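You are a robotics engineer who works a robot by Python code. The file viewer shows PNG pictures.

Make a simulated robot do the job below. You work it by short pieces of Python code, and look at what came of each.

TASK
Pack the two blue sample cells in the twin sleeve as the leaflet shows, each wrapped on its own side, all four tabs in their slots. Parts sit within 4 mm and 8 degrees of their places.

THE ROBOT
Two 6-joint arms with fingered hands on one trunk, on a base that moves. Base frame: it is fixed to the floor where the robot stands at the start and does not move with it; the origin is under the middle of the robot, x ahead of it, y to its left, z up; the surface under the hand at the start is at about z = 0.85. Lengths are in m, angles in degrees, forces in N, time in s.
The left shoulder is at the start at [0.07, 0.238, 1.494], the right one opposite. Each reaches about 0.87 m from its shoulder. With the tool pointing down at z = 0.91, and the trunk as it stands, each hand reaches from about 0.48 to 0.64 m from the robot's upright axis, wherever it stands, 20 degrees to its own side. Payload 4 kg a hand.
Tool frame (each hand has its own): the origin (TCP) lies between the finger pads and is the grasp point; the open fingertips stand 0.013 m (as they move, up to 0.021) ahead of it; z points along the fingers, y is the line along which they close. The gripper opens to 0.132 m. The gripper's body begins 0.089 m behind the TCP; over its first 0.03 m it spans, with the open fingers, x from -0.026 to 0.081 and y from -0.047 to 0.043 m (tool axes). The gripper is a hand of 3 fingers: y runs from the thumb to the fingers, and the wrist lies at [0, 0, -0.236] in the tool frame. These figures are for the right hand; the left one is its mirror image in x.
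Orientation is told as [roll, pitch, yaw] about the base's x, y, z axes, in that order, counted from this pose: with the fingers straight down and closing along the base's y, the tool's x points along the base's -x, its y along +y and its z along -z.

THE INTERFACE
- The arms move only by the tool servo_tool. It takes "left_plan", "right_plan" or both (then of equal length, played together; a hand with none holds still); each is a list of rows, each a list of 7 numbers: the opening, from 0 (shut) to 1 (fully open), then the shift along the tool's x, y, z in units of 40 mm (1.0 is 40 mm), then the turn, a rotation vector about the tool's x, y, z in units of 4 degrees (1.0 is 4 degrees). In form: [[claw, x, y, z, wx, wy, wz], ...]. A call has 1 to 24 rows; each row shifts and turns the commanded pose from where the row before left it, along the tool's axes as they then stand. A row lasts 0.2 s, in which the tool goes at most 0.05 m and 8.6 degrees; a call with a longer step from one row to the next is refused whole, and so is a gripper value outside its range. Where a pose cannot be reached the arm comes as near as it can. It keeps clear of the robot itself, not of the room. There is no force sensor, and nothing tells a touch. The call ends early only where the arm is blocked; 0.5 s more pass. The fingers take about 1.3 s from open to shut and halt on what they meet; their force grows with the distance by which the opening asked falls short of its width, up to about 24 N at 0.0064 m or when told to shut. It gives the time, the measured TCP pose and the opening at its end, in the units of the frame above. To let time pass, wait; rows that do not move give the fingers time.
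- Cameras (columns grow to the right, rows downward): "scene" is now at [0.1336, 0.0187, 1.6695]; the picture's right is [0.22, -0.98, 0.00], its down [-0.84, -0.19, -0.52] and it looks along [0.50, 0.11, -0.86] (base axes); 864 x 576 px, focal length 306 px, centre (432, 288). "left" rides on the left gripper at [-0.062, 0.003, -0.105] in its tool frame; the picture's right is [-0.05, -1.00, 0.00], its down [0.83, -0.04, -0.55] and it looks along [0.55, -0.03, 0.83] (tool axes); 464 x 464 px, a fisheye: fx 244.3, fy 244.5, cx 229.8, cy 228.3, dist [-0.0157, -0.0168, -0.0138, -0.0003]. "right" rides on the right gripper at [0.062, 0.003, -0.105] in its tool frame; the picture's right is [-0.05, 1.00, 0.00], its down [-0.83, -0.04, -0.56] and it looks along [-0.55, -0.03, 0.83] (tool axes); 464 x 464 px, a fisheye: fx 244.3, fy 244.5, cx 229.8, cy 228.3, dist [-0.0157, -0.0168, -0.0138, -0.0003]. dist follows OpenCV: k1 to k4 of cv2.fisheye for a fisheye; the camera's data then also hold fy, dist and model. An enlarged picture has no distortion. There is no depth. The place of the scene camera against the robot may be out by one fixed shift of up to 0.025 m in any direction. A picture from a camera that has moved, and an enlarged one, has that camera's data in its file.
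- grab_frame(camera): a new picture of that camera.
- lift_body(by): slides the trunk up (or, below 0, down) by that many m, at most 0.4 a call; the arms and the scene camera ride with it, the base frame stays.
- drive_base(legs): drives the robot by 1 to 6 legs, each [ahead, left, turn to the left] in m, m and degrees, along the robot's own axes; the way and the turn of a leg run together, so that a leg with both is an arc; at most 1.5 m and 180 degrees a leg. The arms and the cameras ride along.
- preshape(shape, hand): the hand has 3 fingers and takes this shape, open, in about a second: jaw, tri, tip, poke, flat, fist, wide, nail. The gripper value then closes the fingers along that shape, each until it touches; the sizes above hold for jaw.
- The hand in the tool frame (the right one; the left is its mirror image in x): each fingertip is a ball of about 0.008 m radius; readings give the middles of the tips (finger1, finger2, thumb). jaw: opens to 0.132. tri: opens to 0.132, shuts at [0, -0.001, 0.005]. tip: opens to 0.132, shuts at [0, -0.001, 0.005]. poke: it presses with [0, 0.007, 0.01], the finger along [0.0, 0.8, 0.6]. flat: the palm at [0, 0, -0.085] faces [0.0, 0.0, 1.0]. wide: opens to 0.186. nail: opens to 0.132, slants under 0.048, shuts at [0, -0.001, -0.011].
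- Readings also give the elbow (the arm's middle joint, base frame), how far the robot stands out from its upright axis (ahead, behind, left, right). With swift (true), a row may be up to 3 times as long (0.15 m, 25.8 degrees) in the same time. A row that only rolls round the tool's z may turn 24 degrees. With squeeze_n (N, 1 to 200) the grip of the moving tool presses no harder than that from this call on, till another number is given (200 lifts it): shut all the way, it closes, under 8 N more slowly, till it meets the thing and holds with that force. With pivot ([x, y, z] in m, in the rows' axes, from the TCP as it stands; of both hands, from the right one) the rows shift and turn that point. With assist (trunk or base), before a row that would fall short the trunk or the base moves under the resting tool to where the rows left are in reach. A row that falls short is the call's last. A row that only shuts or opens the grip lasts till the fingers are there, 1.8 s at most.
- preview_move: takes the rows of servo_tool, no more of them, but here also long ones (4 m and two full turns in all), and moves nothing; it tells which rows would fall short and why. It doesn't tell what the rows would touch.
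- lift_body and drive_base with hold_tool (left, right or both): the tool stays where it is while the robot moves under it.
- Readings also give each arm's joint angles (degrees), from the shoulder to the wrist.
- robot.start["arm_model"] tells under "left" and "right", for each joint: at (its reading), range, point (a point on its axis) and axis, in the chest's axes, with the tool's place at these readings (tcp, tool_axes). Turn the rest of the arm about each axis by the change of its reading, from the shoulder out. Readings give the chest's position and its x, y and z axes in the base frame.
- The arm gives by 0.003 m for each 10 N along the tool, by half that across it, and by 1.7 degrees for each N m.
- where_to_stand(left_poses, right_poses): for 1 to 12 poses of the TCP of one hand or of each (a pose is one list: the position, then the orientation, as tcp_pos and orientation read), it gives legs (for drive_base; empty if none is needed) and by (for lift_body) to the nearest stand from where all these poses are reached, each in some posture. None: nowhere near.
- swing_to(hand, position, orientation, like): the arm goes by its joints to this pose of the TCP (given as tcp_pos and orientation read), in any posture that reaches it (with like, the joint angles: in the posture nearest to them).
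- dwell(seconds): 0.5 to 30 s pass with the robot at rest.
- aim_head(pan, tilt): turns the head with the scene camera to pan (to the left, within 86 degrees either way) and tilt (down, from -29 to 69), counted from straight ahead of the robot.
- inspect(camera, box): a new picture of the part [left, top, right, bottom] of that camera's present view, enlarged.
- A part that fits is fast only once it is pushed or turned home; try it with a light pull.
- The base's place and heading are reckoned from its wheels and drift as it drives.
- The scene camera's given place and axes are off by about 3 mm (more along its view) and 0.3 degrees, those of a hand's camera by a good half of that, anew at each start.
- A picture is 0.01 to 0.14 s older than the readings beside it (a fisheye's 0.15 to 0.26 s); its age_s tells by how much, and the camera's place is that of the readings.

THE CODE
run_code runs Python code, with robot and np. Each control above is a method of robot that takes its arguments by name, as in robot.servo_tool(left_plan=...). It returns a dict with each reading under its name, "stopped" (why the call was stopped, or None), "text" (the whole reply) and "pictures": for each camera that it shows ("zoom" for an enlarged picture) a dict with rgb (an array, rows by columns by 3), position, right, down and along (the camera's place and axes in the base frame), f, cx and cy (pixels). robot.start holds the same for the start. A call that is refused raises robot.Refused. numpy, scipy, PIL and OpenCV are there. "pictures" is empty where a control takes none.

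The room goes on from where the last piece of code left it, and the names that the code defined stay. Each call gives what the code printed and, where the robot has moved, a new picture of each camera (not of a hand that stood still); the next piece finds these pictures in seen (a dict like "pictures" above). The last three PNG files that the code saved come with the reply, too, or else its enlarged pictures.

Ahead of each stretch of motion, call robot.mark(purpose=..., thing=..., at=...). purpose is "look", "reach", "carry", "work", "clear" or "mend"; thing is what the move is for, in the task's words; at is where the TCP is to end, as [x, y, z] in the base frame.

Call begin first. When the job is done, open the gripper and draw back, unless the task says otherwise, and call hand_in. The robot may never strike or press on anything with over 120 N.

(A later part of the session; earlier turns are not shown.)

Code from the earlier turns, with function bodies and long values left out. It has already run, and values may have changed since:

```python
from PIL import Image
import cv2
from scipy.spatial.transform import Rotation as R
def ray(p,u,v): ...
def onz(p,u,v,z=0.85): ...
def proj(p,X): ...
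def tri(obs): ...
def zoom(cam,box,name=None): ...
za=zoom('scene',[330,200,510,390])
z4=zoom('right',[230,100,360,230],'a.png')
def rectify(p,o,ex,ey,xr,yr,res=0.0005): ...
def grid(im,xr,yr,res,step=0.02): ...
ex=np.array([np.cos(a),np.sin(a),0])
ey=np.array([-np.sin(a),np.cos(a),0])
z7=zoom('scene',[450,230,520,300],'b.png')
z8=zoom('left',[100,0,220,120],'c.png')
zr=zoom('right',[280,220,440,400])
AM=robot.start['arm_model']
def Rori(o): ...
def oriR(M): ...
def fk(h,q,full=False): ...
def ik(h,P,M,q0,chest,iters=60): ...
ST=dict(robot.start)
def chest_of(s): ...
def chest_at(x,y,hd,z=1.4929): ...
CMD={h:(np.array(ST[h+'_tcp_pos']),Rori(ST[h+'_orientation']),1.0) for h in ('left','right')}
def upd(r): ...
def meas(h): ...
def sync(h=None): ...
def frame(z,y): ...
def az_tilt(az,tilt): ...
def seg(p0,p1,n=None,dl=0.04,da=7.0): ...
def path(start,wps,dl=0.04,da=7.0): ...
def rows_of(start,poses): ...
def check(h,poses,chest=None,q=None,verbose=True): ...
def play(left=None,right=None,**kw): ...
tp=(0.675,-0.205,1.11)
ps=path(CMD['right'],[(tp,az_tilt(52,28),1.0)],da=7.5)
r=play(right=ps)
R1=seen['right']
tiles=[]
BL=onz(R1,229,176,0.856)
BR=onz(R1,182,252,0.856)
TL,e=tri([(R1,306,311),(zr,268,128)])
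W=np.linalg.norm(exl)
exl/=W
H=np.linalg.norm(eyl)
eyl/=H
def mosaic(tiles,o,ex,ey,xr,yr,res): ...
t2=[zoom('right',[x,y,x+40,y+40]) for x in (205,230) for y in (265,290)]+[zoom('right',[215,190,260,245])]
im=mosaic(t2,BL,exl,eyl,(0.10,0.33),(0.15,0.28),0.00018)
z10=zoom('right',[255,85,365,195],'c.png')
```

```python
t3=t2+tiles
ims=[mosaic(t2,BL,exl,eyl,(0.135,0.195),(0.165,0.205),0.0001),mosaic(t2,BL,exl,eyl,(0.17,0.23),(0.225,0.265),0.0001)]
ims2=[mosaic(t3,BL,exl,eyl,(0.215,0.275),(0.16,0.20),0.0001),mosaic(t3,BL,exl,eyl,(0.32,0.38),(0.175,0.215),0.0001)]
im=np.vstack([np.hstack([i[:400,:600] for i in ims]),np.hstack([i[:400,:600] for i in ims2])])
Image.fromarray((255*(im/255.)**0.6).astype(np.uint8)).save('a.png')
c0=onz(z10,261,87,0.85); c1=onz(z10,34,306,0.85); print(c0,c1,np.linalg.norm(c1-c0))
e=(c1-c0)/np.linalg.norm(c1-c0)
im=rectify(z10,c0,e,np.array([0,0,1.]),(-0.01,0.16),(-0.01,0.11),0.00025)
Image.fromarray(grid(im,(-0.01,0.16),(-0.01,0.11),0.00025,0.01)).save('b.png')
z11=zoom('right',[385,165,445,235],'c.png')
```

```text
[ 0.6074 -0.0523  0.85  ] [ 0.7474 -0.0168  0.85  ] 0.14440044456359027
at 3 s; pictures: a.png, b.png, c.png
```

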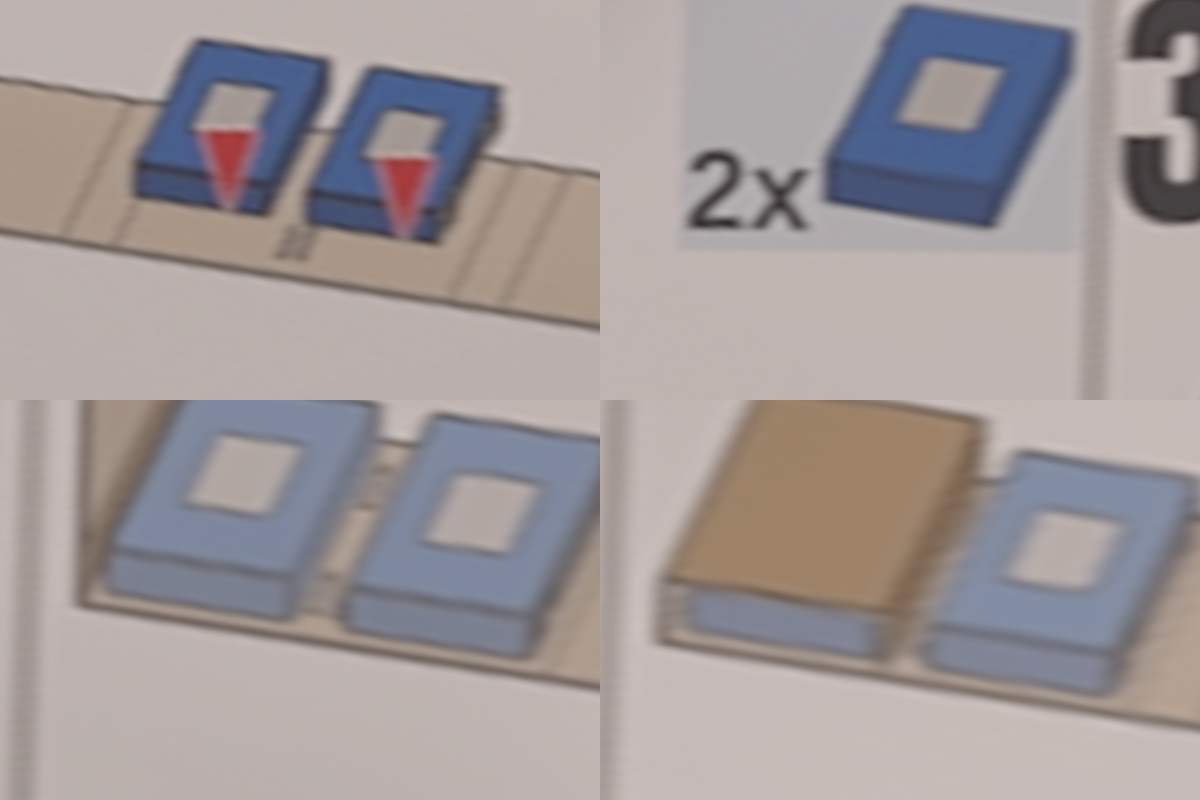

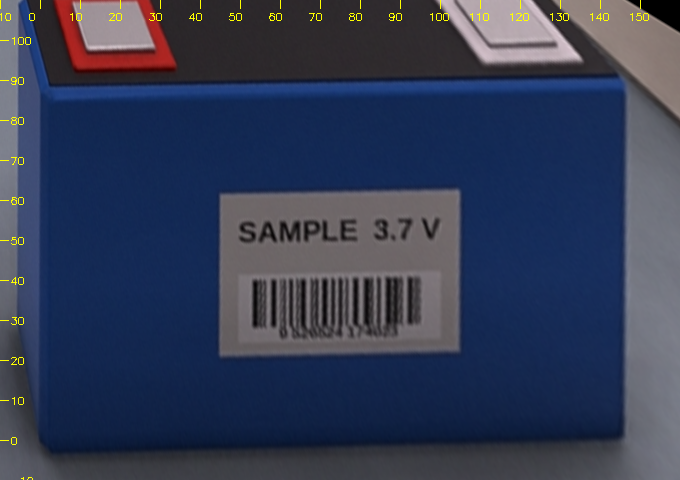

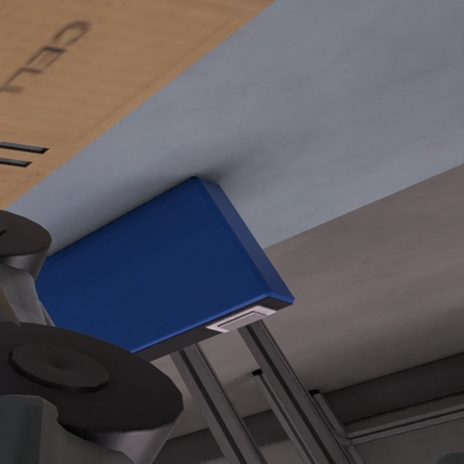

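```python
TR=[zoom('right',[x,y,x+77,y+77]) for x,y in [(280,165),(315,130),(335,100),(365,75),(385,40),(385,90),(385,130)]]
TS=[zoom('scene',[x,y,x+144,y+96]) for x,y in [(330,205),(345,260),(370,300)]]
TL_=[zoom('left',[x,y,x+100,y+100]) for x,y in [(230,0),(300,0),(280,50),(330,50),(300,110),(350,110),(330,140)]]
oS=np.array([0.6075,0.189,0.853]); oH=np.array([0.59,0.178,0.853])
xr=(-0.32,0.32);yr=(-0.10,0.10)
ims=[grid(mosaic(T,o_,ex,ey,xr,yr,0.0005),xr,yr,0.0005) for T,o_ in ((TS,oS),(TR,oH),(TL_,oH))]
Image.fromarray(np.vstack(ims)).save('a.png')
```

```text
at 3 s; pictures: a.png
```

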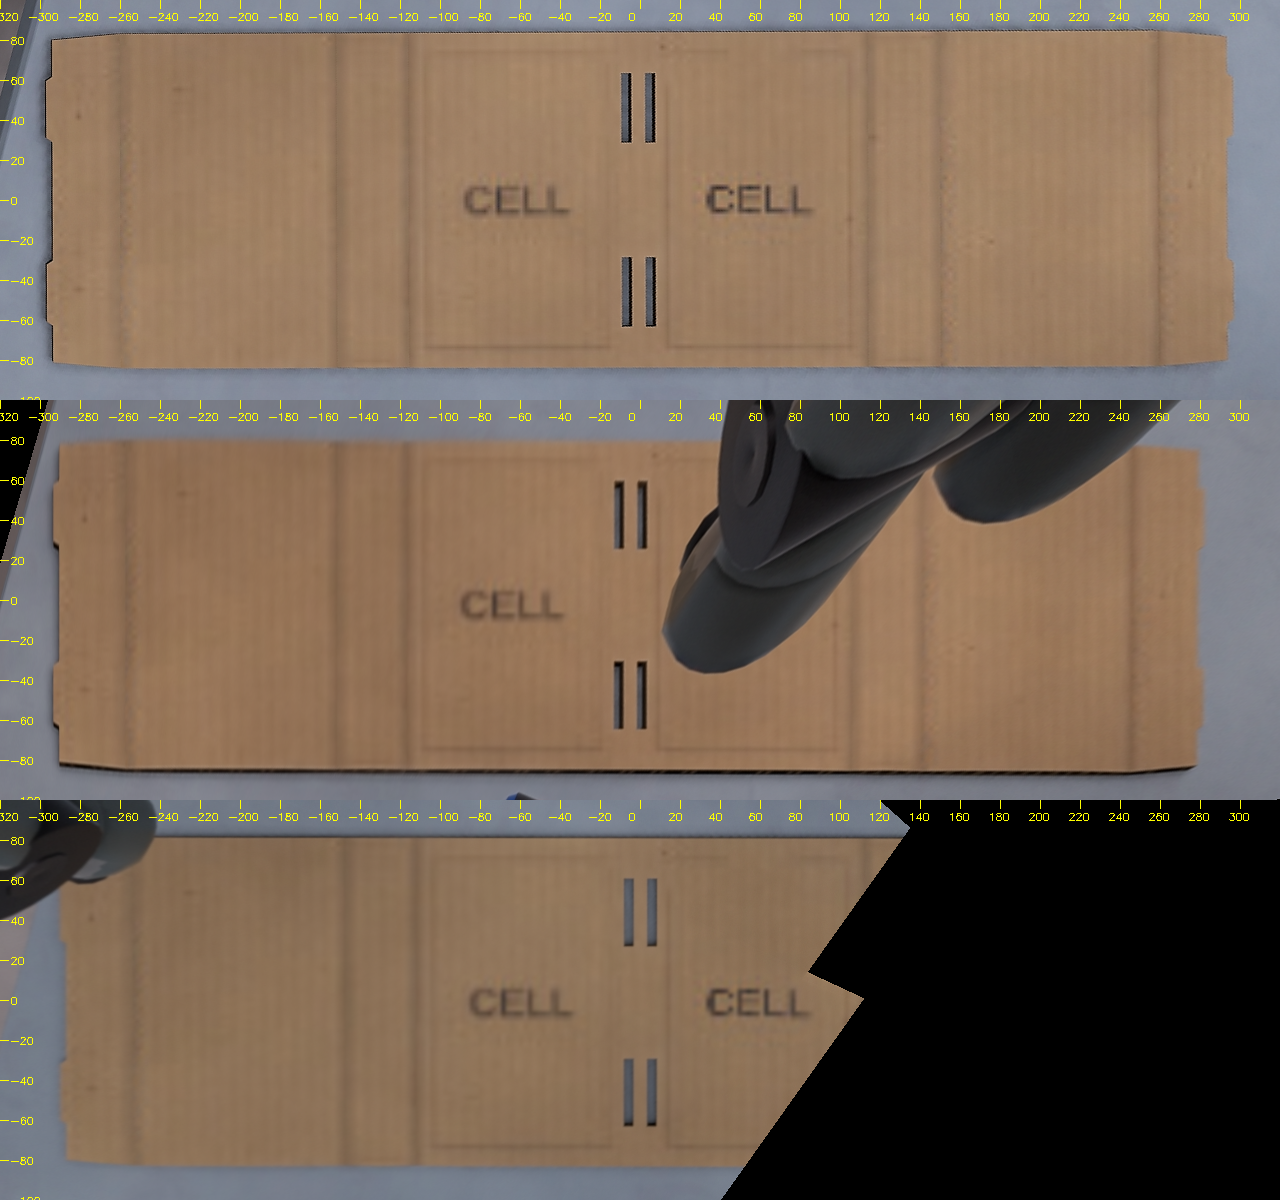

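```python
# scene camera shift: scale 0.98 about the camera foot, then match the sleeve centre
cam=np.array(TS[0]['position']); cS=oS+ex*(-0.0008)+ey*0.0005; cH=oH+ex*(-0.002)+ey*(-0.0012)
camT=cH+(cam-cS)*0.978; DS=camT-cam; print('scene shift',DS, 'centre',cH)
def fix(p):
    q=dict(p); q['position']=np.array(p['position'])+DS; return q
S=fix(seen['scene']); S1=S
u23=np.array([np.cos(np.radians(23)),np.sin(np.radians(23)),0]); v23=np.array([-u23[1],u23[0],0])
for n,(u,v) in dict(t1=(304,412),t2=(552,364),t3=(427,46),t4=(310,170),t5=(469,150)).items():
    p=onz(S,u,v); print(n,p,round(p@u23,3),round(p@v23,3))
for n,(u,v,z) in dict(sc1=(202,292,0.1),sc2=(217,227,0.1),sc3=(268,284,0.1),wall=(82,210,0),wall2=(290,180,0),cab=(60,260,0),cab2=(0,265,0),fr=(140,358,0),fr2=(120,378,0),fr3=(0,300,0.3),bar1=(376,418,0.15),bar2=(487,405,0.15),base1=(398,440,0.3),base2=(482,460,0.3)).items():
    p=onz(S,u,v,z); print(n,p,round(p@u23,3),round(p@v23,3))
z=zoom('scene',[290,350,570,500],'a.png'); z=zoom('scene',[0,130,330,440],'b.png')
Image.fromarray(cv2.resize(robot.grab_frame(camera='left')['pictures']['left']['rgb'],None,fx=2,fy=2,interpolation=cv2.INTER_CUBIC)).save('c.png')
```

```text
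scene shift [-0.007  -0.0093 -0.018 ] centre [0.5892 0.1758 0.853 ]
t1 [0.1817 0.3441 0.85  ] 0.302 0.246
t2 [ 0.4375 -0.2492  0.85  ] 0.305 -0.4
t3 [2.211  0.5058 0.85  ] 2.233 -0.398
t4 [1.0297 0.7108 0.85  ] 1.226 0.252
t5 [1.2949 0.1108 0.85  ] 1.235 -0.404
sc1 [0.7176 1.5298 0.1   ] 1.258 1.128
sc2 [1.1926 1.7352 0.1   ] 1.776 1.131
sc3 [0.8532 1.1775 0.1   ] 1.245 0.75
wall [1.1926 2.9287 0.    ] 2.242 2.23
wall2 [1.8385 1.5615 0.    ] 2.302 0.719
cab [0.7693 2.7044 0.    ] 1.765 2.189
cab2 [0.6483 3.0586 0.    ] 1.792 2.562
fr [0.3023 1.71   0.    ] 0.946 1.456
fr2 [0.1833 1.7376 0.    ] 0.848 1.528
fr3 [0.3768 2.3026 0.3   ] 1.247 1.972
bar1 [0.2778 0.3053 0.15  ] 0.375 0.173
bar2 [ 0.4447 -0.1822  0.15  ] 0.338 -0.342
base1 [0.2042 0.165  0.3   ] 0.252 0.072
base2 [ 0.2083 -0.1701  0.3   ] 0.125 -0.238
at 3 s; pictures: a.png, b.png, c.png
```

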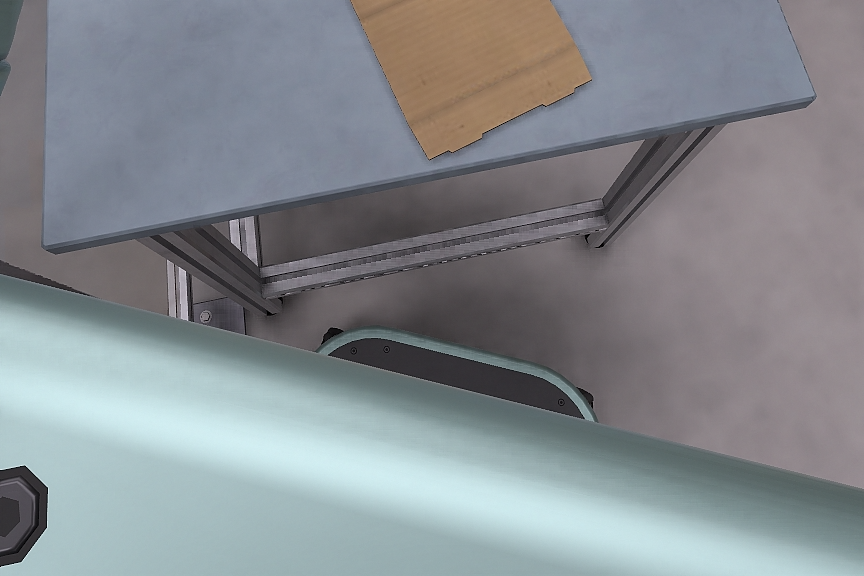

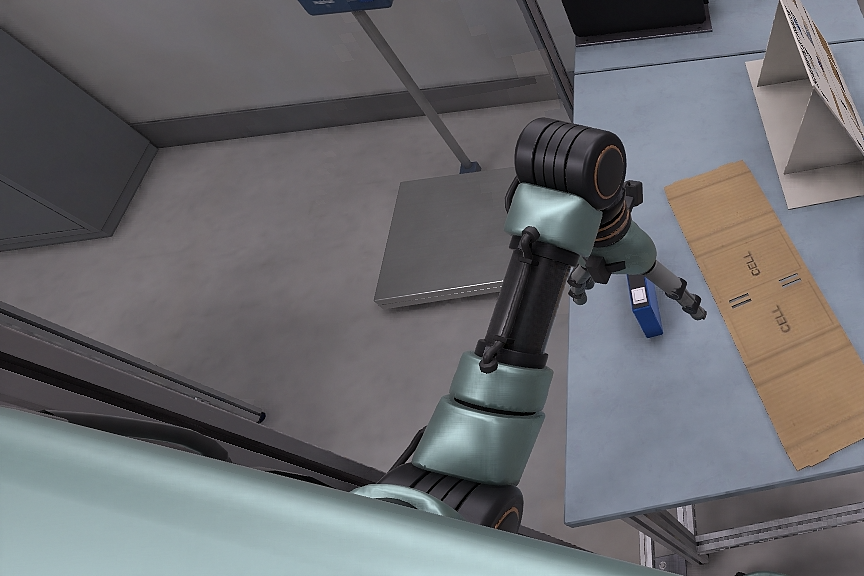

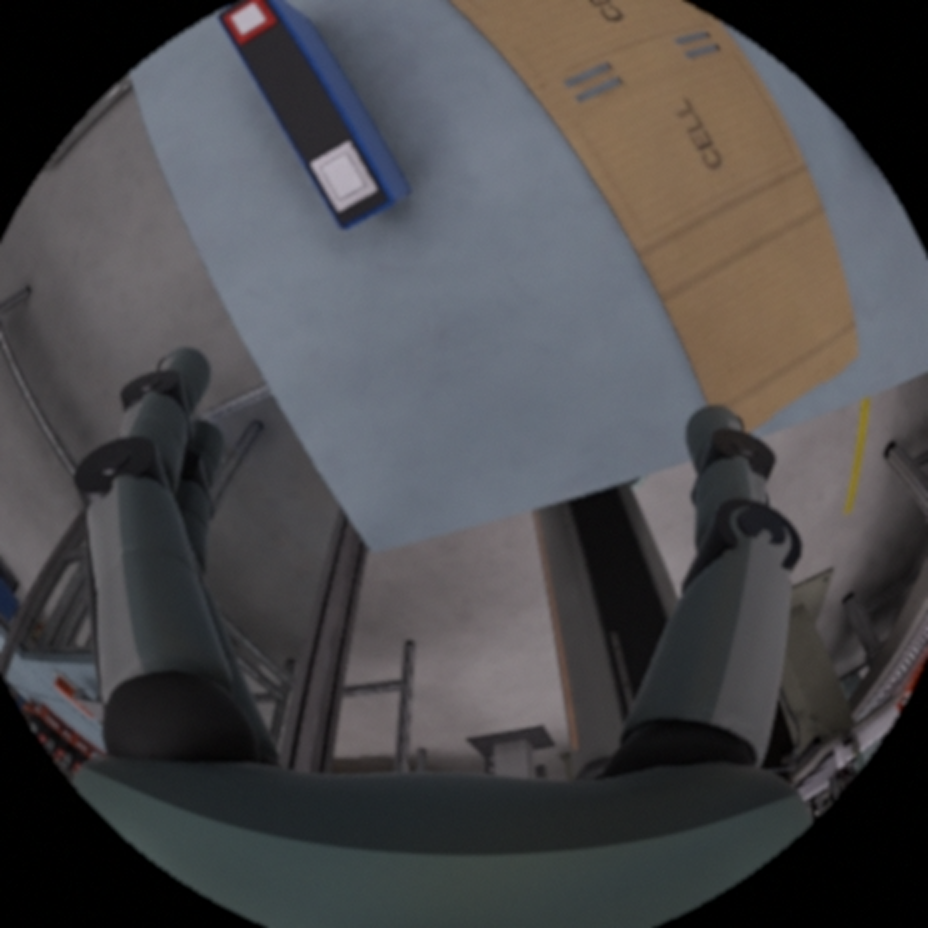

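```python
S=fix(robot.grab_frame(camera='scene')['pictures']['scene']); Lc=robot.grab_frame(camera='left')['pictures']['left']
zf=fix(zoom('scene',[290,350,570,500]))
for n,(u,v,z) in dict(bolt=(205,316,0.01),rail1=(168,265,0.1),rail2=(192,315,0.1),legfootL=(275,312,0.0),legfootR=(597,243,0.0)).items():
    p=onz(zf,u,v,z); print(n,p,round(p@u23,3),round(p@v23,3))
def azi(p,u,v):
    d=ray(p,u,v); return np.degrees(np.arctan2(d[1],d[0]))
print('post az scene',[round(azi(S,*a),1) for a in [(0,318),(0,345),(150,368),(150,384)]],S['position'])
print('post az left',[round(azi(Lc,*a),1) for a in [(172,258),(186,270),(140,378),(168,378)]],Lc['position'])
print('far post az scene',[round(azi(S,*a),1) for a in [(218,0),(240,0),(280,140),(292,130)]])
def cross2(p0,a0,p1,a1):
    d0=np.array([np.cos(np.radians(a0)),np.sin(np.radians(a0))]);d1=np.array([np.cos(np.radians(a1)),np.sin(np.radians(a1))])
    t=np.linalg.solve(np.c_[d0,-d1],p1[:2]-p0[:2]); X=p0[:2]+t[0]*d0; return X,X@u23[:2],X@v23[:2]
print(cross2(S['position'],azi(S,150,376),Lc['position'],azi(Lc,154,378)))
P,M=meas('left')
zt=fix(zoom('scene',[295,215,405,315]))
im1=rectify(zt,P,M[:,1],-M[:,2],(-0.11,0.11),(-0.03,0.16),0.0004)
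im2=rectify(Lc,P,M[:,1],-M[:,2],(-0.11,0.11),(-0.03,0.16),0.0004)
Image.fromarray(np.hstack([grid(i,(-0.11,0.11),(-0.03,0.16),0.0004) for i in (im1,im2)])).save('a.png')
P,M=meas('right')
zt=fix(zoom('scene',[530,170,680,270],'c.png'))
im1=rectify(zt,P+M[:,0]*0.0,M[:,1],-M[:,2],(-0.11,0.11),(-0.03,0.16),0.0004)
im2=rectify(R1,P,M[:,1],-M[:,2],(-0.11,0.11),(-0.03,0.16),0.0004)
Image.fromarray(np.hstack([grid(i,(-0.11,0.11),(-0.03,0.16),0.0004) for i in (im1,im2)])).save('b.png')
```

```text
bolt [0.2017 0.4035 0.01  ] 0.343 0.293
rail1 [0.2523 0.4614 0.1   ] 0.412 0.326
rail2 [0.1946 0.4012 0.1   ] 0.336 0.293
legfootL [0.2319 0.2992 0.    ] 0.33 0.185
legfootR [ 0.4466 -0.187   0.    ] 0.338 -0.347
post az scene [np.float64(85.6), np.float64(88.5), np.float64(85.1), np.float64(87.6)] [0.1266 0.0081 1.6515]
post az left [np.float64(162.8), np.float64(168.3), np.float64(161.9), np.float64(168.3)] [0.4944 0.2882 1.1536]
far post az scene [np.float64(40.5), np.float64(38.0), np.float64(40.8), np.float64(38.2)]
(array([0.1504, 0.3797]), np.float64(0.2868282374410477), np.float64(0.2907587997954416))
at 3 s; pictures: a.png, c.png, b.png
```

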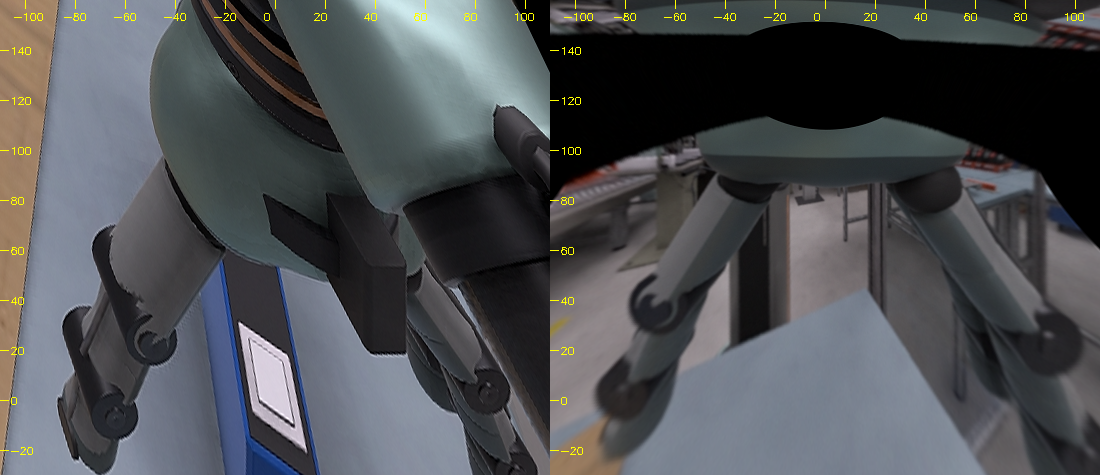

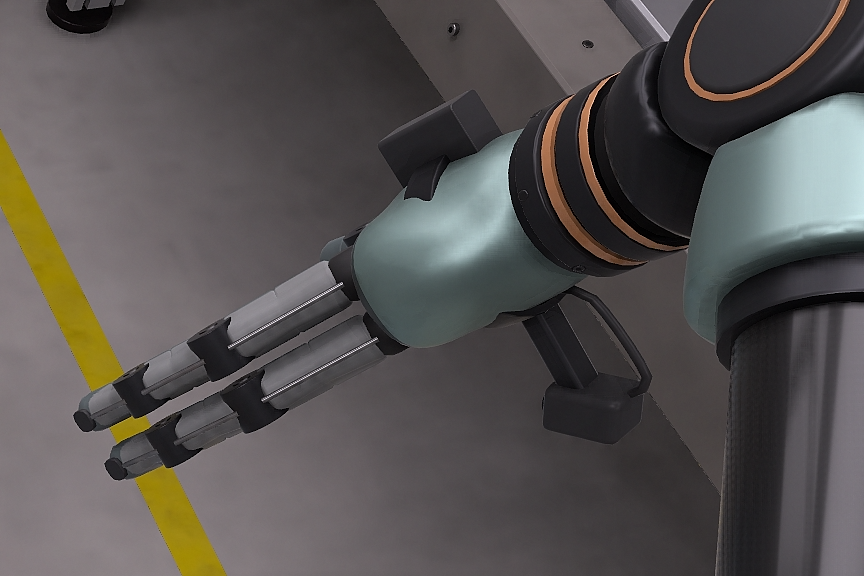

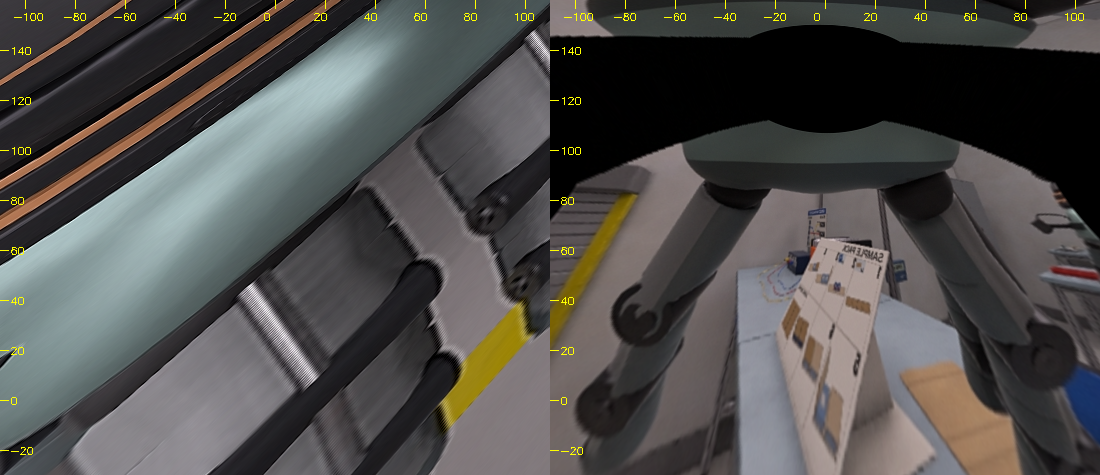

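```python
from scipy.optimize import least_squares
def cellpts(c,az,L=0.148,T=0.0265,H=0.091,z0=0.85):
    a=np.array([np.cos(np.radians(az)),np.sin(np.radians(az)),0]); b=np.array([-a[1],a[0],0])
    return lambda i,j,k: np.array([c[0],c[1],z0])+a*i*L/2+b*j*T/2+np.array([0,0,k*H])
z7f=fix(z7); zaf=fix(za)
obsR=[(z4,(192,122),(-1,1,1)),(z4,(121,145),(-1,-1,1)),(z4,(240,437),(1,1,1)),(z4,(185,451),(1,-1,1)),(z4,(96,113),(-1,-1,0)),(z4,(146,94),(-1,1,0)),
 (z10,(261,86),(-1,-1,0)),(z10,(33,306),(1,-1,0)),(z10,(315,221),(-1,-1,1)),(z10,(351,251),(-1,1,1)),(z10,(49,433),(1,-1,1)),
 (z7f,(413,406),(-1,1,1)),(z7f,(493,403),(-1,-1,1)),(z7f,(361,70),(1,1,1)),(z7f,(434,68),(1,-1,1)),(z7f,(380,537),(-1,1,0)),(z7f,(451,535),(-1,-1,0)),(z7f,(332,216),(1,1,0))]
obsL=[(z8,(258,81),(1,1,1)),(z8,(292,42),(1,-1,1)),(z8,(414,360),(-1,1,1)),(z8,(440,345),(-1,-1,1)),(z8,(448,341),(-1,-1,0)),
 (z11,(196,176),(-1,-1,0)),(z11,(218,183),(-1,1,0)),(z11,(274,293),(-1,-1,1)),(z11,(296,301),(-1,1,1)),
 (zaf,(191,293),(-1,1,1)),(zaf,(221,287),(-1,-1,1)),(zaf,(215,339),(-1,1,0)),(zaf,(241,333),(-1,-1,0))]
def res(x):
    out=[]
    for obs,c in ((obsR,x[0:3]),(obsL,x[3:6])):
        f=cellpts(c[:2],c[2],*x[6:10])
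        for p,uv,ijk in obs:
            X=f(*ijk); d=ray(p,*uv); o_=np.array(p['position'])+(x[10:13] if (p is z7f or p is zaf) else 0); out+=list(np.cross(X-o_,d))
    return np.array(out+list(x[10:13]*0.3))
s=least_squares(res,[0.677,-0.023,15,0.537,0.361,29,0.148,0.0265,0.091,0.85,0,0,0]); print(s.x)
print((np.linalg.norm(res(s.x)[:-3].reshape(-1,3),axis=1)*1000).round(1))
CELLFIT=s.x
for px in [(332,335),(585,397),(380,328),(540,365)]:
    print([onz(zf,*px,z=z).round(3) for z in (0.05,0.2,0.3)])
```

```text
[ 0.6768 -0.0217 15.2373  0.535   0.3617 27.9041  0.1475  0.0258  0.0901
  0.8491 -0.0041  0.0001  0.0037]
[1.5 1.4 0.5 1.5 1.2 1.1 2.1 2.9 0.6 1.3 1.6 0.9 0.6 0.7 0.5 0.7 0.4 1.4
 1.8 1.8 2.3 2.7 2.  2.2 1.9 2.3 1.4 0.3 1.3 0.7 0.8]
[array([0.217, 0.196, 0.05 ]), array([0.209, 0.178, 0.2  ]), array([0.203, 0.166, 0.3  ])]
[array([ 0.22 , -0.192,  0.05 ]), array([ 0.211, -0.174,  0.2  ]), array([ 0.205, -0.161,  0.3  ])]
[array([0.243, 0.127, 0.05 ]), array([0.232, 0.116, 0.2  ]), array([0.225, 0.108, 0.3  ])]
[array([ 0.247, -0.121,  0.05 ]), array([ 0.235, -0.109,  0.2  ]), array([ 0.228, -0.1  ,  0.3  ])]
at 3 s; pictures: none, as the robot has not moved
```

```python
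def azv(a): return np.array([np.cos(np.radians(a)),np.sin(np.radians(a)),0.])
Z=np.array([0,0,1.])
def uv(u,v,z=0): return u23*u+v23*v+Z*z
SC=np.array([0.5892,0.1758,0.853]); SAZ=38.3
def sl(s,t,h=0): return SC+azv(SAZ)*s+azv(SAZ+90)*t+Z*h
def rot(ax,deg): ax=np.array(ax,float); return R.from_rotvec(ax/np.linalg.norm(ax)*np.radians(deg)).as_matrix()
def margin(h,q):
    rg=np.array(AM[h]['range']); m=np.minimum(q-rg[:,0],rg[:,1]-q); m[2]=999; return m.min()
def iks(h,P,M,chest,q0=None):
    out=[]
    for f in (-120,-40,40,120):
        for w in (-70,70):
            for r_ in (-90,90):
                q,e,a=ik(h,P,M,[25,15,0,75,f,w,r_],chest,80)
                if e<0.001 and a<0.3 and not any(np.abs(q-o).max()<2 for o in out): out.append(q)
    return out
def joints_base(h,q,chest):
    p,T,pts,axs=fk(h,q,True); cp,cR=chest
    return cp+pts@cR.T, cp+cR@p, cR@T
def show(h,P,M,chest,name=''):
    ss=iks(h,P,M,chest)
    if not ss: print(name,h,'none')
    for q in ss:
        pts,_,_=joints_base(h,q,chest); print(name,h,q.round(),'m',round(margin(h,q)),'elbow uvz',np.round([pts[3]@u23,pts[3]@v23,pts[3][2]],2))
# cell frames: columns a,hgt,n
def cellF(hg,n): hg=np.array(hg,float);n=np.array(n,float); return np.stack([np.cross(hg,n),hg,n],1)
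CR=np.array([0.6768,-0.0217,0.894]); FR=cellF(Z,azv(15.2-90))
CL=np.array([0.535,0.3617,0.894]); FL=cellF(Z,azv(27.9+90))
def giver(az,beta,flip): 
    M=az_tilt(az,beta); return M@rot(Z,180) if flip else M
p0=uv(0.05,-0.11); 
for zc in (1.40,1.30):
  ch=chest_at(p0[0],p0[1],20,zc); print('== chest',zc)
  for beta in (55,68):
    for flip in (0,1):
        Mg=giver(15.2,beta,flip); Pg=CR-Mg[:,2]*0.02
        show('right',Pg,Mg,ch,f'pickR b{beta} f{flip}')
        for taz in (150,190):
            F2=cellF(azv(taz),Z); Q=F2@FR.T; C2=uv(0.56,-0.12,0.95)
            show('right',C2+Q@(Pg-CR),Q@Mg,ch,f'   hand {taz}')
```

```text
== chest 1.4
pickR b55 f0 right [ -9. -20.   0.  94. -25. -30. -83.] m 3 elbow uvz [ 0.1  -0.24  1.1 ]
pickR b55 f0 right [ -9. -20.   0.  94. 155.  30.  97.] m 3 elbow uvz [ 0.1  -0.24  1.1 ]
   hand 150 right none
   hand 190 right [ -11.  -11.    0.   80.  -81.   47. -118.] m 12 elbow uvz [ 0.08 -0.29  1.09]
   hand 190 right [-11. -11.   0.  80.  99. -47.  62.] m 12 elbow uvz [ 0.08 -0.29  1.09]
pickR b55 f1 right [ -9. -20.   0.  94. -25. -30.  97.] m 3 elbow uvz [ 0.1  -0.24  1.1 ]
pickR b55 f1 right [ -9. -20.   0.  94. 155.  30. -83.] m 3 elbow uvz [ 0.1  -0.24  1.1 ]
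   hand 150 right none
   hand 190 right [-11. -11.   0.  80. -81.  47.  62.] m 12 elbow uvz [ 0.08 -0.29  1.09]
   hand 190 right [ -11.  -11.    0.   80.   99.  -47. -118.] m 12 elbow uvz [ 0.08 -0.29  1.09]
pickR b68 f0 right [-12. -18.   0.  87. -53.  -9. -53.] m 5 elbow uvz [ 0.08 -0.25  1.1 ]
pickR b68 f0 right [-12. -18.   0.  87. 127.   9. 127.] m 5 elbow uvz [ 0.08 -0.25  1.1 ]
   hand 150 right none
   hand 190 right [  -3.   -5.    0.   74.  -83.   59. -112.] m 18 elbow uvz [ 0.12 -0.33  1.08]
   hand 190 right [ -3.  -5.   0.  74.  97. -59.  68.] m 18 elbow uvz [ 0.12 -0.33  1.08]
pickR b68 f1 right [-12. -18.   0.  87. -53.  -9. 127.] m 5 elbow uvz [ 0.08 -0.25  1.1 ]
pickR b68 f1 right [-12. -18.   0.  87. 127.   9. -53.] m 5 elbow uvz [ 0.08 -0.25  1.1 ]
   hand 150 right none
   hand 190 right [ -3.  -5.   0.  74. -83.  59.  68.] m 18 elbow uvz [ 0.12 -0.33  1.08]
   hand 190 right [  -3.   -5.    0.   74.   97.  -59. -112.] m 18 elbow uvz [ 0.12 -0.33  1.08]
== chest 1.3
pickR b55 f0 right none
   hand 150 right none
   hand 190 right [ -16.  -15.    0.  103. -102.   49.  -94.] m 8 elbow uvz [ 0.06 -0.26  0.99]
   hand 190 right [-16. -15.   0. 103.  78. -49.  86.] m 8 elbow uvz [ 0.06 -0.26  0.99]
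pickR b55 f1 right none
   hand 150 right none
   hand 190 right [ -16.  -15.    0.  103. -102.   49.   86.] m 8 elbow uvz [ 0.06 -0.26  0.99]
   hand 190 right [-16. -15.   0. 103.  78. -49. -94.] m 8 elbow uvz [ 0.06 -0.26  0.99]
pickR b68 f0 right none
   hand 150 right none
   hand 190 right [ -8.  -7.   0.  97. -97.  59. -90.] m 16 elbow uvz [ 0.1  -0.31  0.98]
   hand 190 right [ -8.  -7.   0.  97.  83. -59.  90.] m 16 elbow uvz [ 0.1  -0.31  0.98]
pickR b68 f1 right none
   hand 150 right none
   hand 190 right [ -8.  -7.   0.  97. -97.  59.  90.] m 16 elbow uvz [ 0.1  -0.31  0.98]
   hand 190 right [ -8.  -7.   0.  97.  83. -59. -90.] m 16 elbow uvz [ 0.1  -0.31  0.98]
at 3 s; pictures: none, as the robot has not moved
```

```python
def Rax(w,t):
    K=np.array([[0,-w[2],w[1]],[w[2],0,-w[0]],[-w[1],w[0],0]]); return np.eye(3)+np.sin(t)*K+(1-np.cos(t))*K@K
def cr(a,b): return np.array([a[1]*b[2]-a[2]*b[1],a[2]*b[0]-a[0]*b[2],a[0]*b[1]-a[1]*b[0]])
def pk1(w,u,v):
    u=u-w*(w@u);v=v-w*(w@v); return np.arctan2(w@cr(u,v),u@v)
def pk2(w1,w2,u,v):
    c=w1@w2; al=(c*(w2@u)-w1@v)/(c*c-1); be=(c*(w1@v)-w2@u)/(c*c-1); n=cr(w1,w2)
    g2=(u@u-al*al-be*be-2*al*be*c)/(n@n)
    if g2<0: return []
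    return [(-pk1(w1,v,z),pk1(w2,u,z)) for z in (al*w1+be*w2+sg*np.sqrt(g2)*n for sg in (1,-1))]
G={}
for h in AM:
    m=AM[h]; A=np.array(m['axis']); A=A/np.maximum(1e-9,np.linalg.norm(A,axis=1))[:,None]; Pp=np.array(m['point']); T=np.array(m['tool_axes']).T
    T=R.from_matrix(T).as_matrix()
    G[h]=dict(A=A,S=Pp[1],E=Pp[3],W=Pp[5],T=T,w_t=T.T@(Pp[5]-np.array(m['tcp'])),at=np.array(m['at']),rg=np.array(m['range']))
def aik(h,P,M,chest):
    g=G[h];cp,cR=chest;P=cR.T@(P-cp);M=cR.T@M;A=g['A']
    W=P+M@g['w_t']; d=np.linalg.norm(W-g['S'])
    u=g['W']-g['E'];v=g['S']-g['E'];w=A[3]; up=u-w*(w@u);vp=v-w*(w@v); dp2=d*d-(w@(u-v))**2
    c=(up@up+vp@vp-dp2)/(2*np.linalg.norm(up)*np.linalg.norm(vp))
    if abs(c)>1: return []
    t0=pk1(w,u,v); out=[]
    for t3 in (t0-np.arccos(c),t0+np.arccos(c)):
        q3=(g['at'][3]+np.degrees(t3)+180)%360-180
        if q3<-10: continue
        R3=Rax(w,t3); W1=g['E']+R3@u
        for t1,t2 in pk2(A[0],A[1],W1-g['S'],W-g['S']):
            Ra=Rax(A[0],t1)@Rax(A[1],t2)@R3; Q=Ra.T@M@g['T'].T
            for t4,t5 in pk2(A[4],A[5],A[6],Q@A[6]):
                Q2=(Rax(A[4],t4)@Rax(A[5],t5)).T@Q; t6=pk1(A[6],A[5],Q2@A[5])
                q=(g['at']+np.degrees([t1,t2,0,t3,t4,t5,t6])+180)%360-180; q[2]=0
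                if abs(q[1])<100: out.append(q)
    return out
def marg(h,q):
    rg=G[h]['rg']; m=np.minimum(q-rg[:,0],rg[:,1]-q); m[2]=999; m[3]=min((q[3]-rg[3,0]-22)*0.7,m[3]); return m.min()
def elbow(h,q,chest):
    g=G[h]; d=np.radians(q-g['at']); return chest[0]+chest[1]@(g['S']+Rax(g['A'][0],d[0])@Rax(g['A'][1],d[1])@(g['E']-g['S']))
def best(h,P,M,chest,neg=True):
    b=(-99,None)
    for q in aik(h,P,M,chest):
        if abs(q[4])>125: continue
        m=marg(h,q); e=elbow(h,q,chest); W=P-M[:,2]*0.236
        if h=='left': m=min(m,(0.215-e@v23)*400,(0.215-W@v23)*400)
        if e@u23>0.22: m=min(m,(e[2]-0.93)*300)
        if m>b[0]: b=(m,q)
    return b
print(aik('right',*meas('right'),chest_of(ST)),ST['right_joint angles'])
from scipy.optimize import differential_evolution
FAR=cellF(azv(SAZ),Z); NEAR=cellF(azv(SAZ+180),Z)
def job(cell,x,ch,verbose=False):
    beta,hu,hv,hz,taz,ta,tb=x
    gh,th,C,F,az,Ft,Ct=('right','left',CR,FR,15.2,FAR,sl(0.0595,0,0.013)) if cell=='R' else ('left','right',CL,FL,27.9,NEAR,sl(-0.0595,0,0.013))
    Mg=giver(az,beta,cell=='R' and GF); Pg=C-Mg[:,2]*0.022
    F2=rot(u23,ta)@rot(v23,tb)@cellF(azv(taz),Z); Q=F2@F.T; C2=uv(hu,hv,hz)
    P2,M2=C2+Q@(Pg-C),Q@Mg
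    ms=[best(gh,Pg,Mg,ch),best(gh,P2,M2,ch)]
    bb=None
    for sg in (1,-1):
        Mt=frame(-F2[:,2],sg*F2[:,1]); Mp=frame(-Z,sg*Ft[:,1])
        a=[best(th,C2+F2[:,2]*0.012,Mt,ch),best(th,C2+F2[:,2]*0.06,Mt,ch),best(th,Ct+Z*0.012,Mp,ch)]
        sc=min(k[0] for k in a)
        if sc>-99 and abs(a[0][1][6]-a[2][1][6])>200: sc-=30
        if bb is None or sc>bb[0]: bb=(sc,a,sg)
    W=P2-M2[:,2]*0.236
    sc=min(ms[0][0],ms[1][0],bb[0],(W[2]-0.92)*400)
    if verbose:
        print(cell,'score',round(sc,1),'x',np.round(x,3),'sg',bb[2])
        for k in ms+bb[1]: print('   ',round(k[0],1),None if k[1] is None else k[1].round())
    return sc
GF=0
import time
t=time.time(); ch=chest_at(*uv(0.05,-0.11)[:2],20,1.35); job('R',[60,0.56,-0.12,0.95,190,0,0],ch,True); job('L',[60,0.56,-0.12,0.95,218,0,0],ch,True); print(time.time()-t)
```

```text
[array([  39.2045,    6.2176,    0.    ,   65.2655,   27.574 ,  -87.4901,
       -142.0537]), array([  39.2045,    6.2176,    0.    ,   65.2655, -152.4295,   87.4896,
         37.951 ])] [38.5, 6.5, 0.0, 67.2, 27.8, -88.5, -141.6]
R score -13.8 x [ 60.     0.56  -0.12   0.95 190.     0.     0.  ] sg -1
    -0.5 [-13. -23.   0. 102. -23. -29. -90.]
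    13.5 [-11. -10.   0.  91.  89. -51.  77.]
    -11.7 [  24.  -35.    0.   83.  -33. -108.   -6.]
    -13.8 [  27.  -37.    0.   87.  -36. -115.   -8.]
    7.9 [  44.  -15.    0.   44.  -11.  -89. -151.]
L score -17.4 x [ 60.     0.56  -0.12   0.95 218.     0.     0.  ] sg 1
    22.2 [-12.  -1.   0. 106. -12. -35. 104.]
    14.5 [ -16.   -8.    0.   95.   93.  -44. -105.]
    -15.1 [  25.  -38.    0.   78.  -35. -106.  169.]
    -17.4 [  28.  -40.    0.   82.  -38. -112.  168.]
    -13.7 [ 24. -37.   0.  64. -33. -92. 177.]
0.010317087173461914
at 3 s; pictures: none, as the robot has not moved
```

```python
def job(cell,x,ch,verbose=False,chs=None,ret=False):
    beta,hu,hv,hz,taz,ta,tb,gam=x
    c1,c2,c3=chs or (ch,ch,ch)
    gh,th,C,F,az,Ft,Ct=('right','left',CR,FR,15.2,FAR,sl(0.0595,0,0.013)) if cell=='R' else ('left','right',CL,FL,27.9,NEAR,sl(-0.0595,0,0.013))
    Mg=giver(az,beta,cell=='R' and GF); Pg=C-Mg[:,2]*0.022
    a_c=F.T@azv(az)   # cell direction away from the giver
    F2=rot(u23,ta)@rot(v23,tb)@cellF(azv(taz),Z); Q=F2@F.T; C2=uv(hu,hv,hz)
    P2,M2=C2+Q@(Pg-C),Q@Mg
    ms=[best(gh,Pg,Mg,c1),best(gh,P2,M2,c2)]
    bb=None
    zc=-np.array([0,0,1.])*np.cos(np.radians(gam))-a_c*np.sin(np.radians(gam))
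    for sg in (1,-1):
        Mc=frame(zc,[0,sg,0]); Mt=F2@Mc; Mp=Ft@Mc
        a=[best(th,C2-Mt[:,2]*0.012,Mt,c2),best(th,C2-Mt[:,2]*0.06,Mt,c2),best(th,Ct-Mp[:,2]*0.012,Mp,c3)]
        sc=min(k[0] for k in a)
        if sc>-99:
            dy=abs((taz-(SAZ if cell=='R' else SAZ+180)+180)%360-180)
            if abs(a[0][1][6]-a[2][1][6])>dy+70: sc-=30
        if bb is None or sc>bb[0]: bb=(sc,a,sg)
    W=P2-M2[:,2]*0.236
    low=C2[2]-np.abs(F2[2])@np.array([0.074,0.045,0.013])
    sc=min(ms[0][0],ms[1][0],bb[0],(W[2]-0.92)*400,(low-0.895)*500)
    if verbose:
        print(cell,'score',round(sc,1),'x',np.round(x,3),'sg',bb[2])
        for k in ms+bb[1]: print('   ',round(k[0],1),None if k[1] is None else k[1].round())
    return sc
def umax(hd):
    a=np.radians(hd-23); pts=np.array([[0.24,0.13],[0.24,-0.13],[0.222,0.2],[0.222,-0.2],[0.19,0.235],[0.19,-0.235],[0,0.24],[0,-0.24]])
    return 0.295-(pts[:,0]*np.cos(a)-pts[:,1]*np.sin(a)).max()
def stand(y): return chest_at(*uv(umax(y[2])-y[0],y[1])[:2],y[2],y[3])
def opt(cell,seed=0):
    b=[(0,0.2),(-0.35,-0.02),(-10,60),(1.2,1.49),(55,70),(0.35,0.65),(-0.35,0.1),(0.92,1.15),(60,300),(-50,50),(-40,40),(-8,22)]
    s=differential_evolution(lambda y:-job(cell,y[4:],stand(y)),b,popsize=10,maxiter=90,seed=seed,polish=False,tol=0)
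    y=s.x; print('stand u,v,hd,z',round(umax(y[2])-y[0],3),y[1:4]); job(cell,y[4:],stand(y),True); return y
t=time.time(); yR=opt('R'); print(time.time()-t)
```

```text
stand u,v,hd,z 0.031 [-0.0209 11.3828  1.3727]
R score 10.1 x [ 67.867   0.644  -0.101   1.007 207.321 -43.953  -8.336  -6.108] sg -1
    10.1 [  -4.  -13.    0.   87.   -2.  -15. -102.]
    12.1 [ 32. -11.   0.  71.  39. -87.  86.]
    15.4 [ 29.  -8.   0.  83.  27. -93.  28.]
    15.5 [ 29.  -4.   0.  90.  31. -99.  32.]
    11.1 [  44.  -12.    0.   40.   -3.  -81. -145.]
33.129918336868286
at 3 s; pictures: none, as the robot has not moved
```

```python
t=time.time(); yL=opt('L'); print(time.time()-t)
```

```text
stand u,v,hd,z -0.082 [-0.324  50.1342  1.2389]
L score 15.3 x [ 66.525   0.539  -0.032   1.092 236.258  44.799 -11.972  21.82 ] sg -1
    15.3 [ 43.  -8.   0.  47.  28. -29.  52.]
    15.5 [ 36.  -7.   0.  89.  51. -75. -90.]
    20.5 [ 45.  -3.   0.  82.  50. -88.  10.]
    23.8 [ 45.   3.   0.  88.  56. -91.  14.]
    15.6 [ 53.  -7.   0.  47.  16. -93.  19.]
29.989480018615723
at 3 s; pictures: none, as the robot has not moved
```

```python
def plan(cell,x,ch,sg,flip=0):
    beta,hu,hv,hz,taz,ta,tb,gam=x
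    gh,th,C,F,az,Ft,Ct=('right','left',CR,FR,15.2,FAR,sl(0.0595,0,0.013)) if cell=='R' else ('left','right',CL,FL,27.9,NEAR,sl(-0.0595,0,0.013))
    Mg=giver(az,beta,flip); Pg=C-Mg[:,2]*0.022
    a_c=F.T@azv(az)
    F2=rot(u23,ta)@rot(v23,tb)@cellF(azv(taz),Z); Q=F2@F.T; C2=uv(hu,hv,hz)
    P2,M2=C2+Q@(Pg-C),Q@Mg
    zc=-np.array([0,0,1.])*np.cos(np.radians(gam))-a_c*np.sin(np.radians(gam))
    Mc=frame(zc,[0,sg,0]); Mt=F2@Mc; Mp=Ft@Mc
    K=dict(pre=(gh,Pg-Mg[:,2]*0.07+Z*0.02,Mg),pick=(gh,Pg,Mg),lift=(gh,Pg+Z*0.07,Mg),give=(gh,P2,M2),back=(gh,P2-M2[:,2]*0.10,M2),tpre=(th,C2-Mt[:,2]*0.07,Mt),take=(th,C2-Mt[:,2]*0.012,Mt),above=(th,Ct-Mp[:,2]*0.012+Z*0.05,Mp),place=(th,Ct-Mp[:,2]*0.012,Mp))
    S_={k:best(*v,ch) for k,v in K.items()}
    low=C2[2]-np.abs(F2[2])@np.array([0.074,0.045,0.013])
    return K,S_,dict(C2=C2,F2=F2,Mc=Mc,low=low,W=P2-M2[:,2]*0.236)
def cost(cell,x,ch,sg,q0,flip=0,verbose=False):
    K,S_,I=plan(cell,x,ch,sg,flip)
    ms=np.array([v[0] for v in S_.values()]+[(I['W'][2]-0.92)*400,(I['low']-0.90)*500])
    c=np.sum(np.maximum(0,11-ms)**2)*0.1
    if min(ms)>-99:
        gh,th=K['pick'][0],K['take'][0]; q=lambda k:S_[k][1]
        tr=[np.abs(a-b).max()+0.2*np.abs(a-b).sum() for a,b in ((q0[gh],q('pre')),(q('lift'),q('give')),(q0[th],q('tpre')),(q('take'),q('above')))]
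        c+=0.01*(0.5*tr[0]+tr[1]+0.5*tr[2]+tr[3])+0.02*np.maximum(0,18+max(q('pick')[5],q('lift')[5],q('pre')[5]))**2
    else: c+=100
    if verbose:
        print(cell,'cost',round(c,2),'x',np.round(x,3).tolist(),'sg',sg)
        for k,v in S_.items(): print('   ',k,round(v[0],1),None if v[1] is None else v[1].round())
    return c
q0={h:np.array(ST[h+'_joint angles']) for h in AM}
def opt2(cell,sg,b,q0,flip=0,seed=0,it=70):
    s=differential_evolution(lambda y:cost(cell,y[4:],stand(y),sg,q0,flip),b,popsize=7,maxiter=it,seed=seed,polish=False,tol=0,strategy='best1bin',recombination=0.9)
    y=s.x; print('stand u,v,hd,z',round(umax(y[2])-y[0],3),y[1:4]); cost(cell,y[4:],stand(y),sg,q0,flip,True); return y
bR=[(0,0.12),(-0.2,-0.01),(0,30),(1.22,1.49),(52,62),(0.45,0.64),(-0.25,0.0),(0.95,1.15),(120,270),(-65,0),(-40,40),(-8,15)]
t=time.time(); yRa=opt2('R',-1,bR,q0); print(time.time()-t)
```

```text
stand u,v,hd,z 0.036 [-0.0104 12.9704  1.376 ]
R cost 7.24 x [61.035, 0.636, -0.17, 1.005, 185.838, -64.975, -6.755, -7.987] sg -1
    pre 8.3 [ -16.  -15.    0.  112.   -3.  -36. -103.]
    pick 12.7 [ -4. -10.   0.  92.  -5. -27. -96.]
    lift 10.0 [ -4. -13.   0. 105.  -6. -39. -99.]
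    give 10.7 [  9. -12.   0. 102.  21. -69.  81.]
    back 19.3 [  3.  -4.   0. 123.  27. -81.  90.]
    tpre 15.7 [ 22.  -7.   0.  86.  45. -83.   6.]
    take 10.5 [ 25. -12.   0.  76.  41. -76.   1.]
    above 8.5 [  43.  -15.    0.   50.   -4.  -89. -145.]
    place 9.3 [  45.  -13.    0.   37.   -3.  -79. -145.]
23.276119470596313
at 3 s; pictures: none, as the robot has not moved
```

```python
t=time.time(); yRb=opt2('R',1,bR,q0); print(time.time()-t)
```

```text
stand u,v,hd,z 0.035 [-0.0103 13.3184  1.3749]
R cost 8.96 x [55.156, 0.607, -0.034, 0.99, 236.163, -36.467, -22.619, -7.916] sg 1
    pre 7.8 [ -12.  -15.    0.  115.   -6.  -47. -101.]
    pick 12.7 [ -2. -10.   0.  94.  -7. -37. -94.]
    lift 10.1 [ -2. -13.   0. 106.  -7. -49. -97.]
    give 11.3 [ 37. -12.   0.  58.  45. -94.  70.]
    back 10.9 [  39.   -3.    0.   66.   54. -104.   75.]
    tpre 12.6 [  15.  -10.    0.  112.   15. -102. -123.]
    take 10.2 [  14.  -13.    0.  103.   12.  -93. -126.]
    above 8.1 [ 44. -15.   0.  49.  -4. -89.  35.]
    place 8.5 [ 46. -14.   0.  36.  -3. -78.  35.]
17.524903297424316
at 3 s; pictures: none, as the robot has not moved
```

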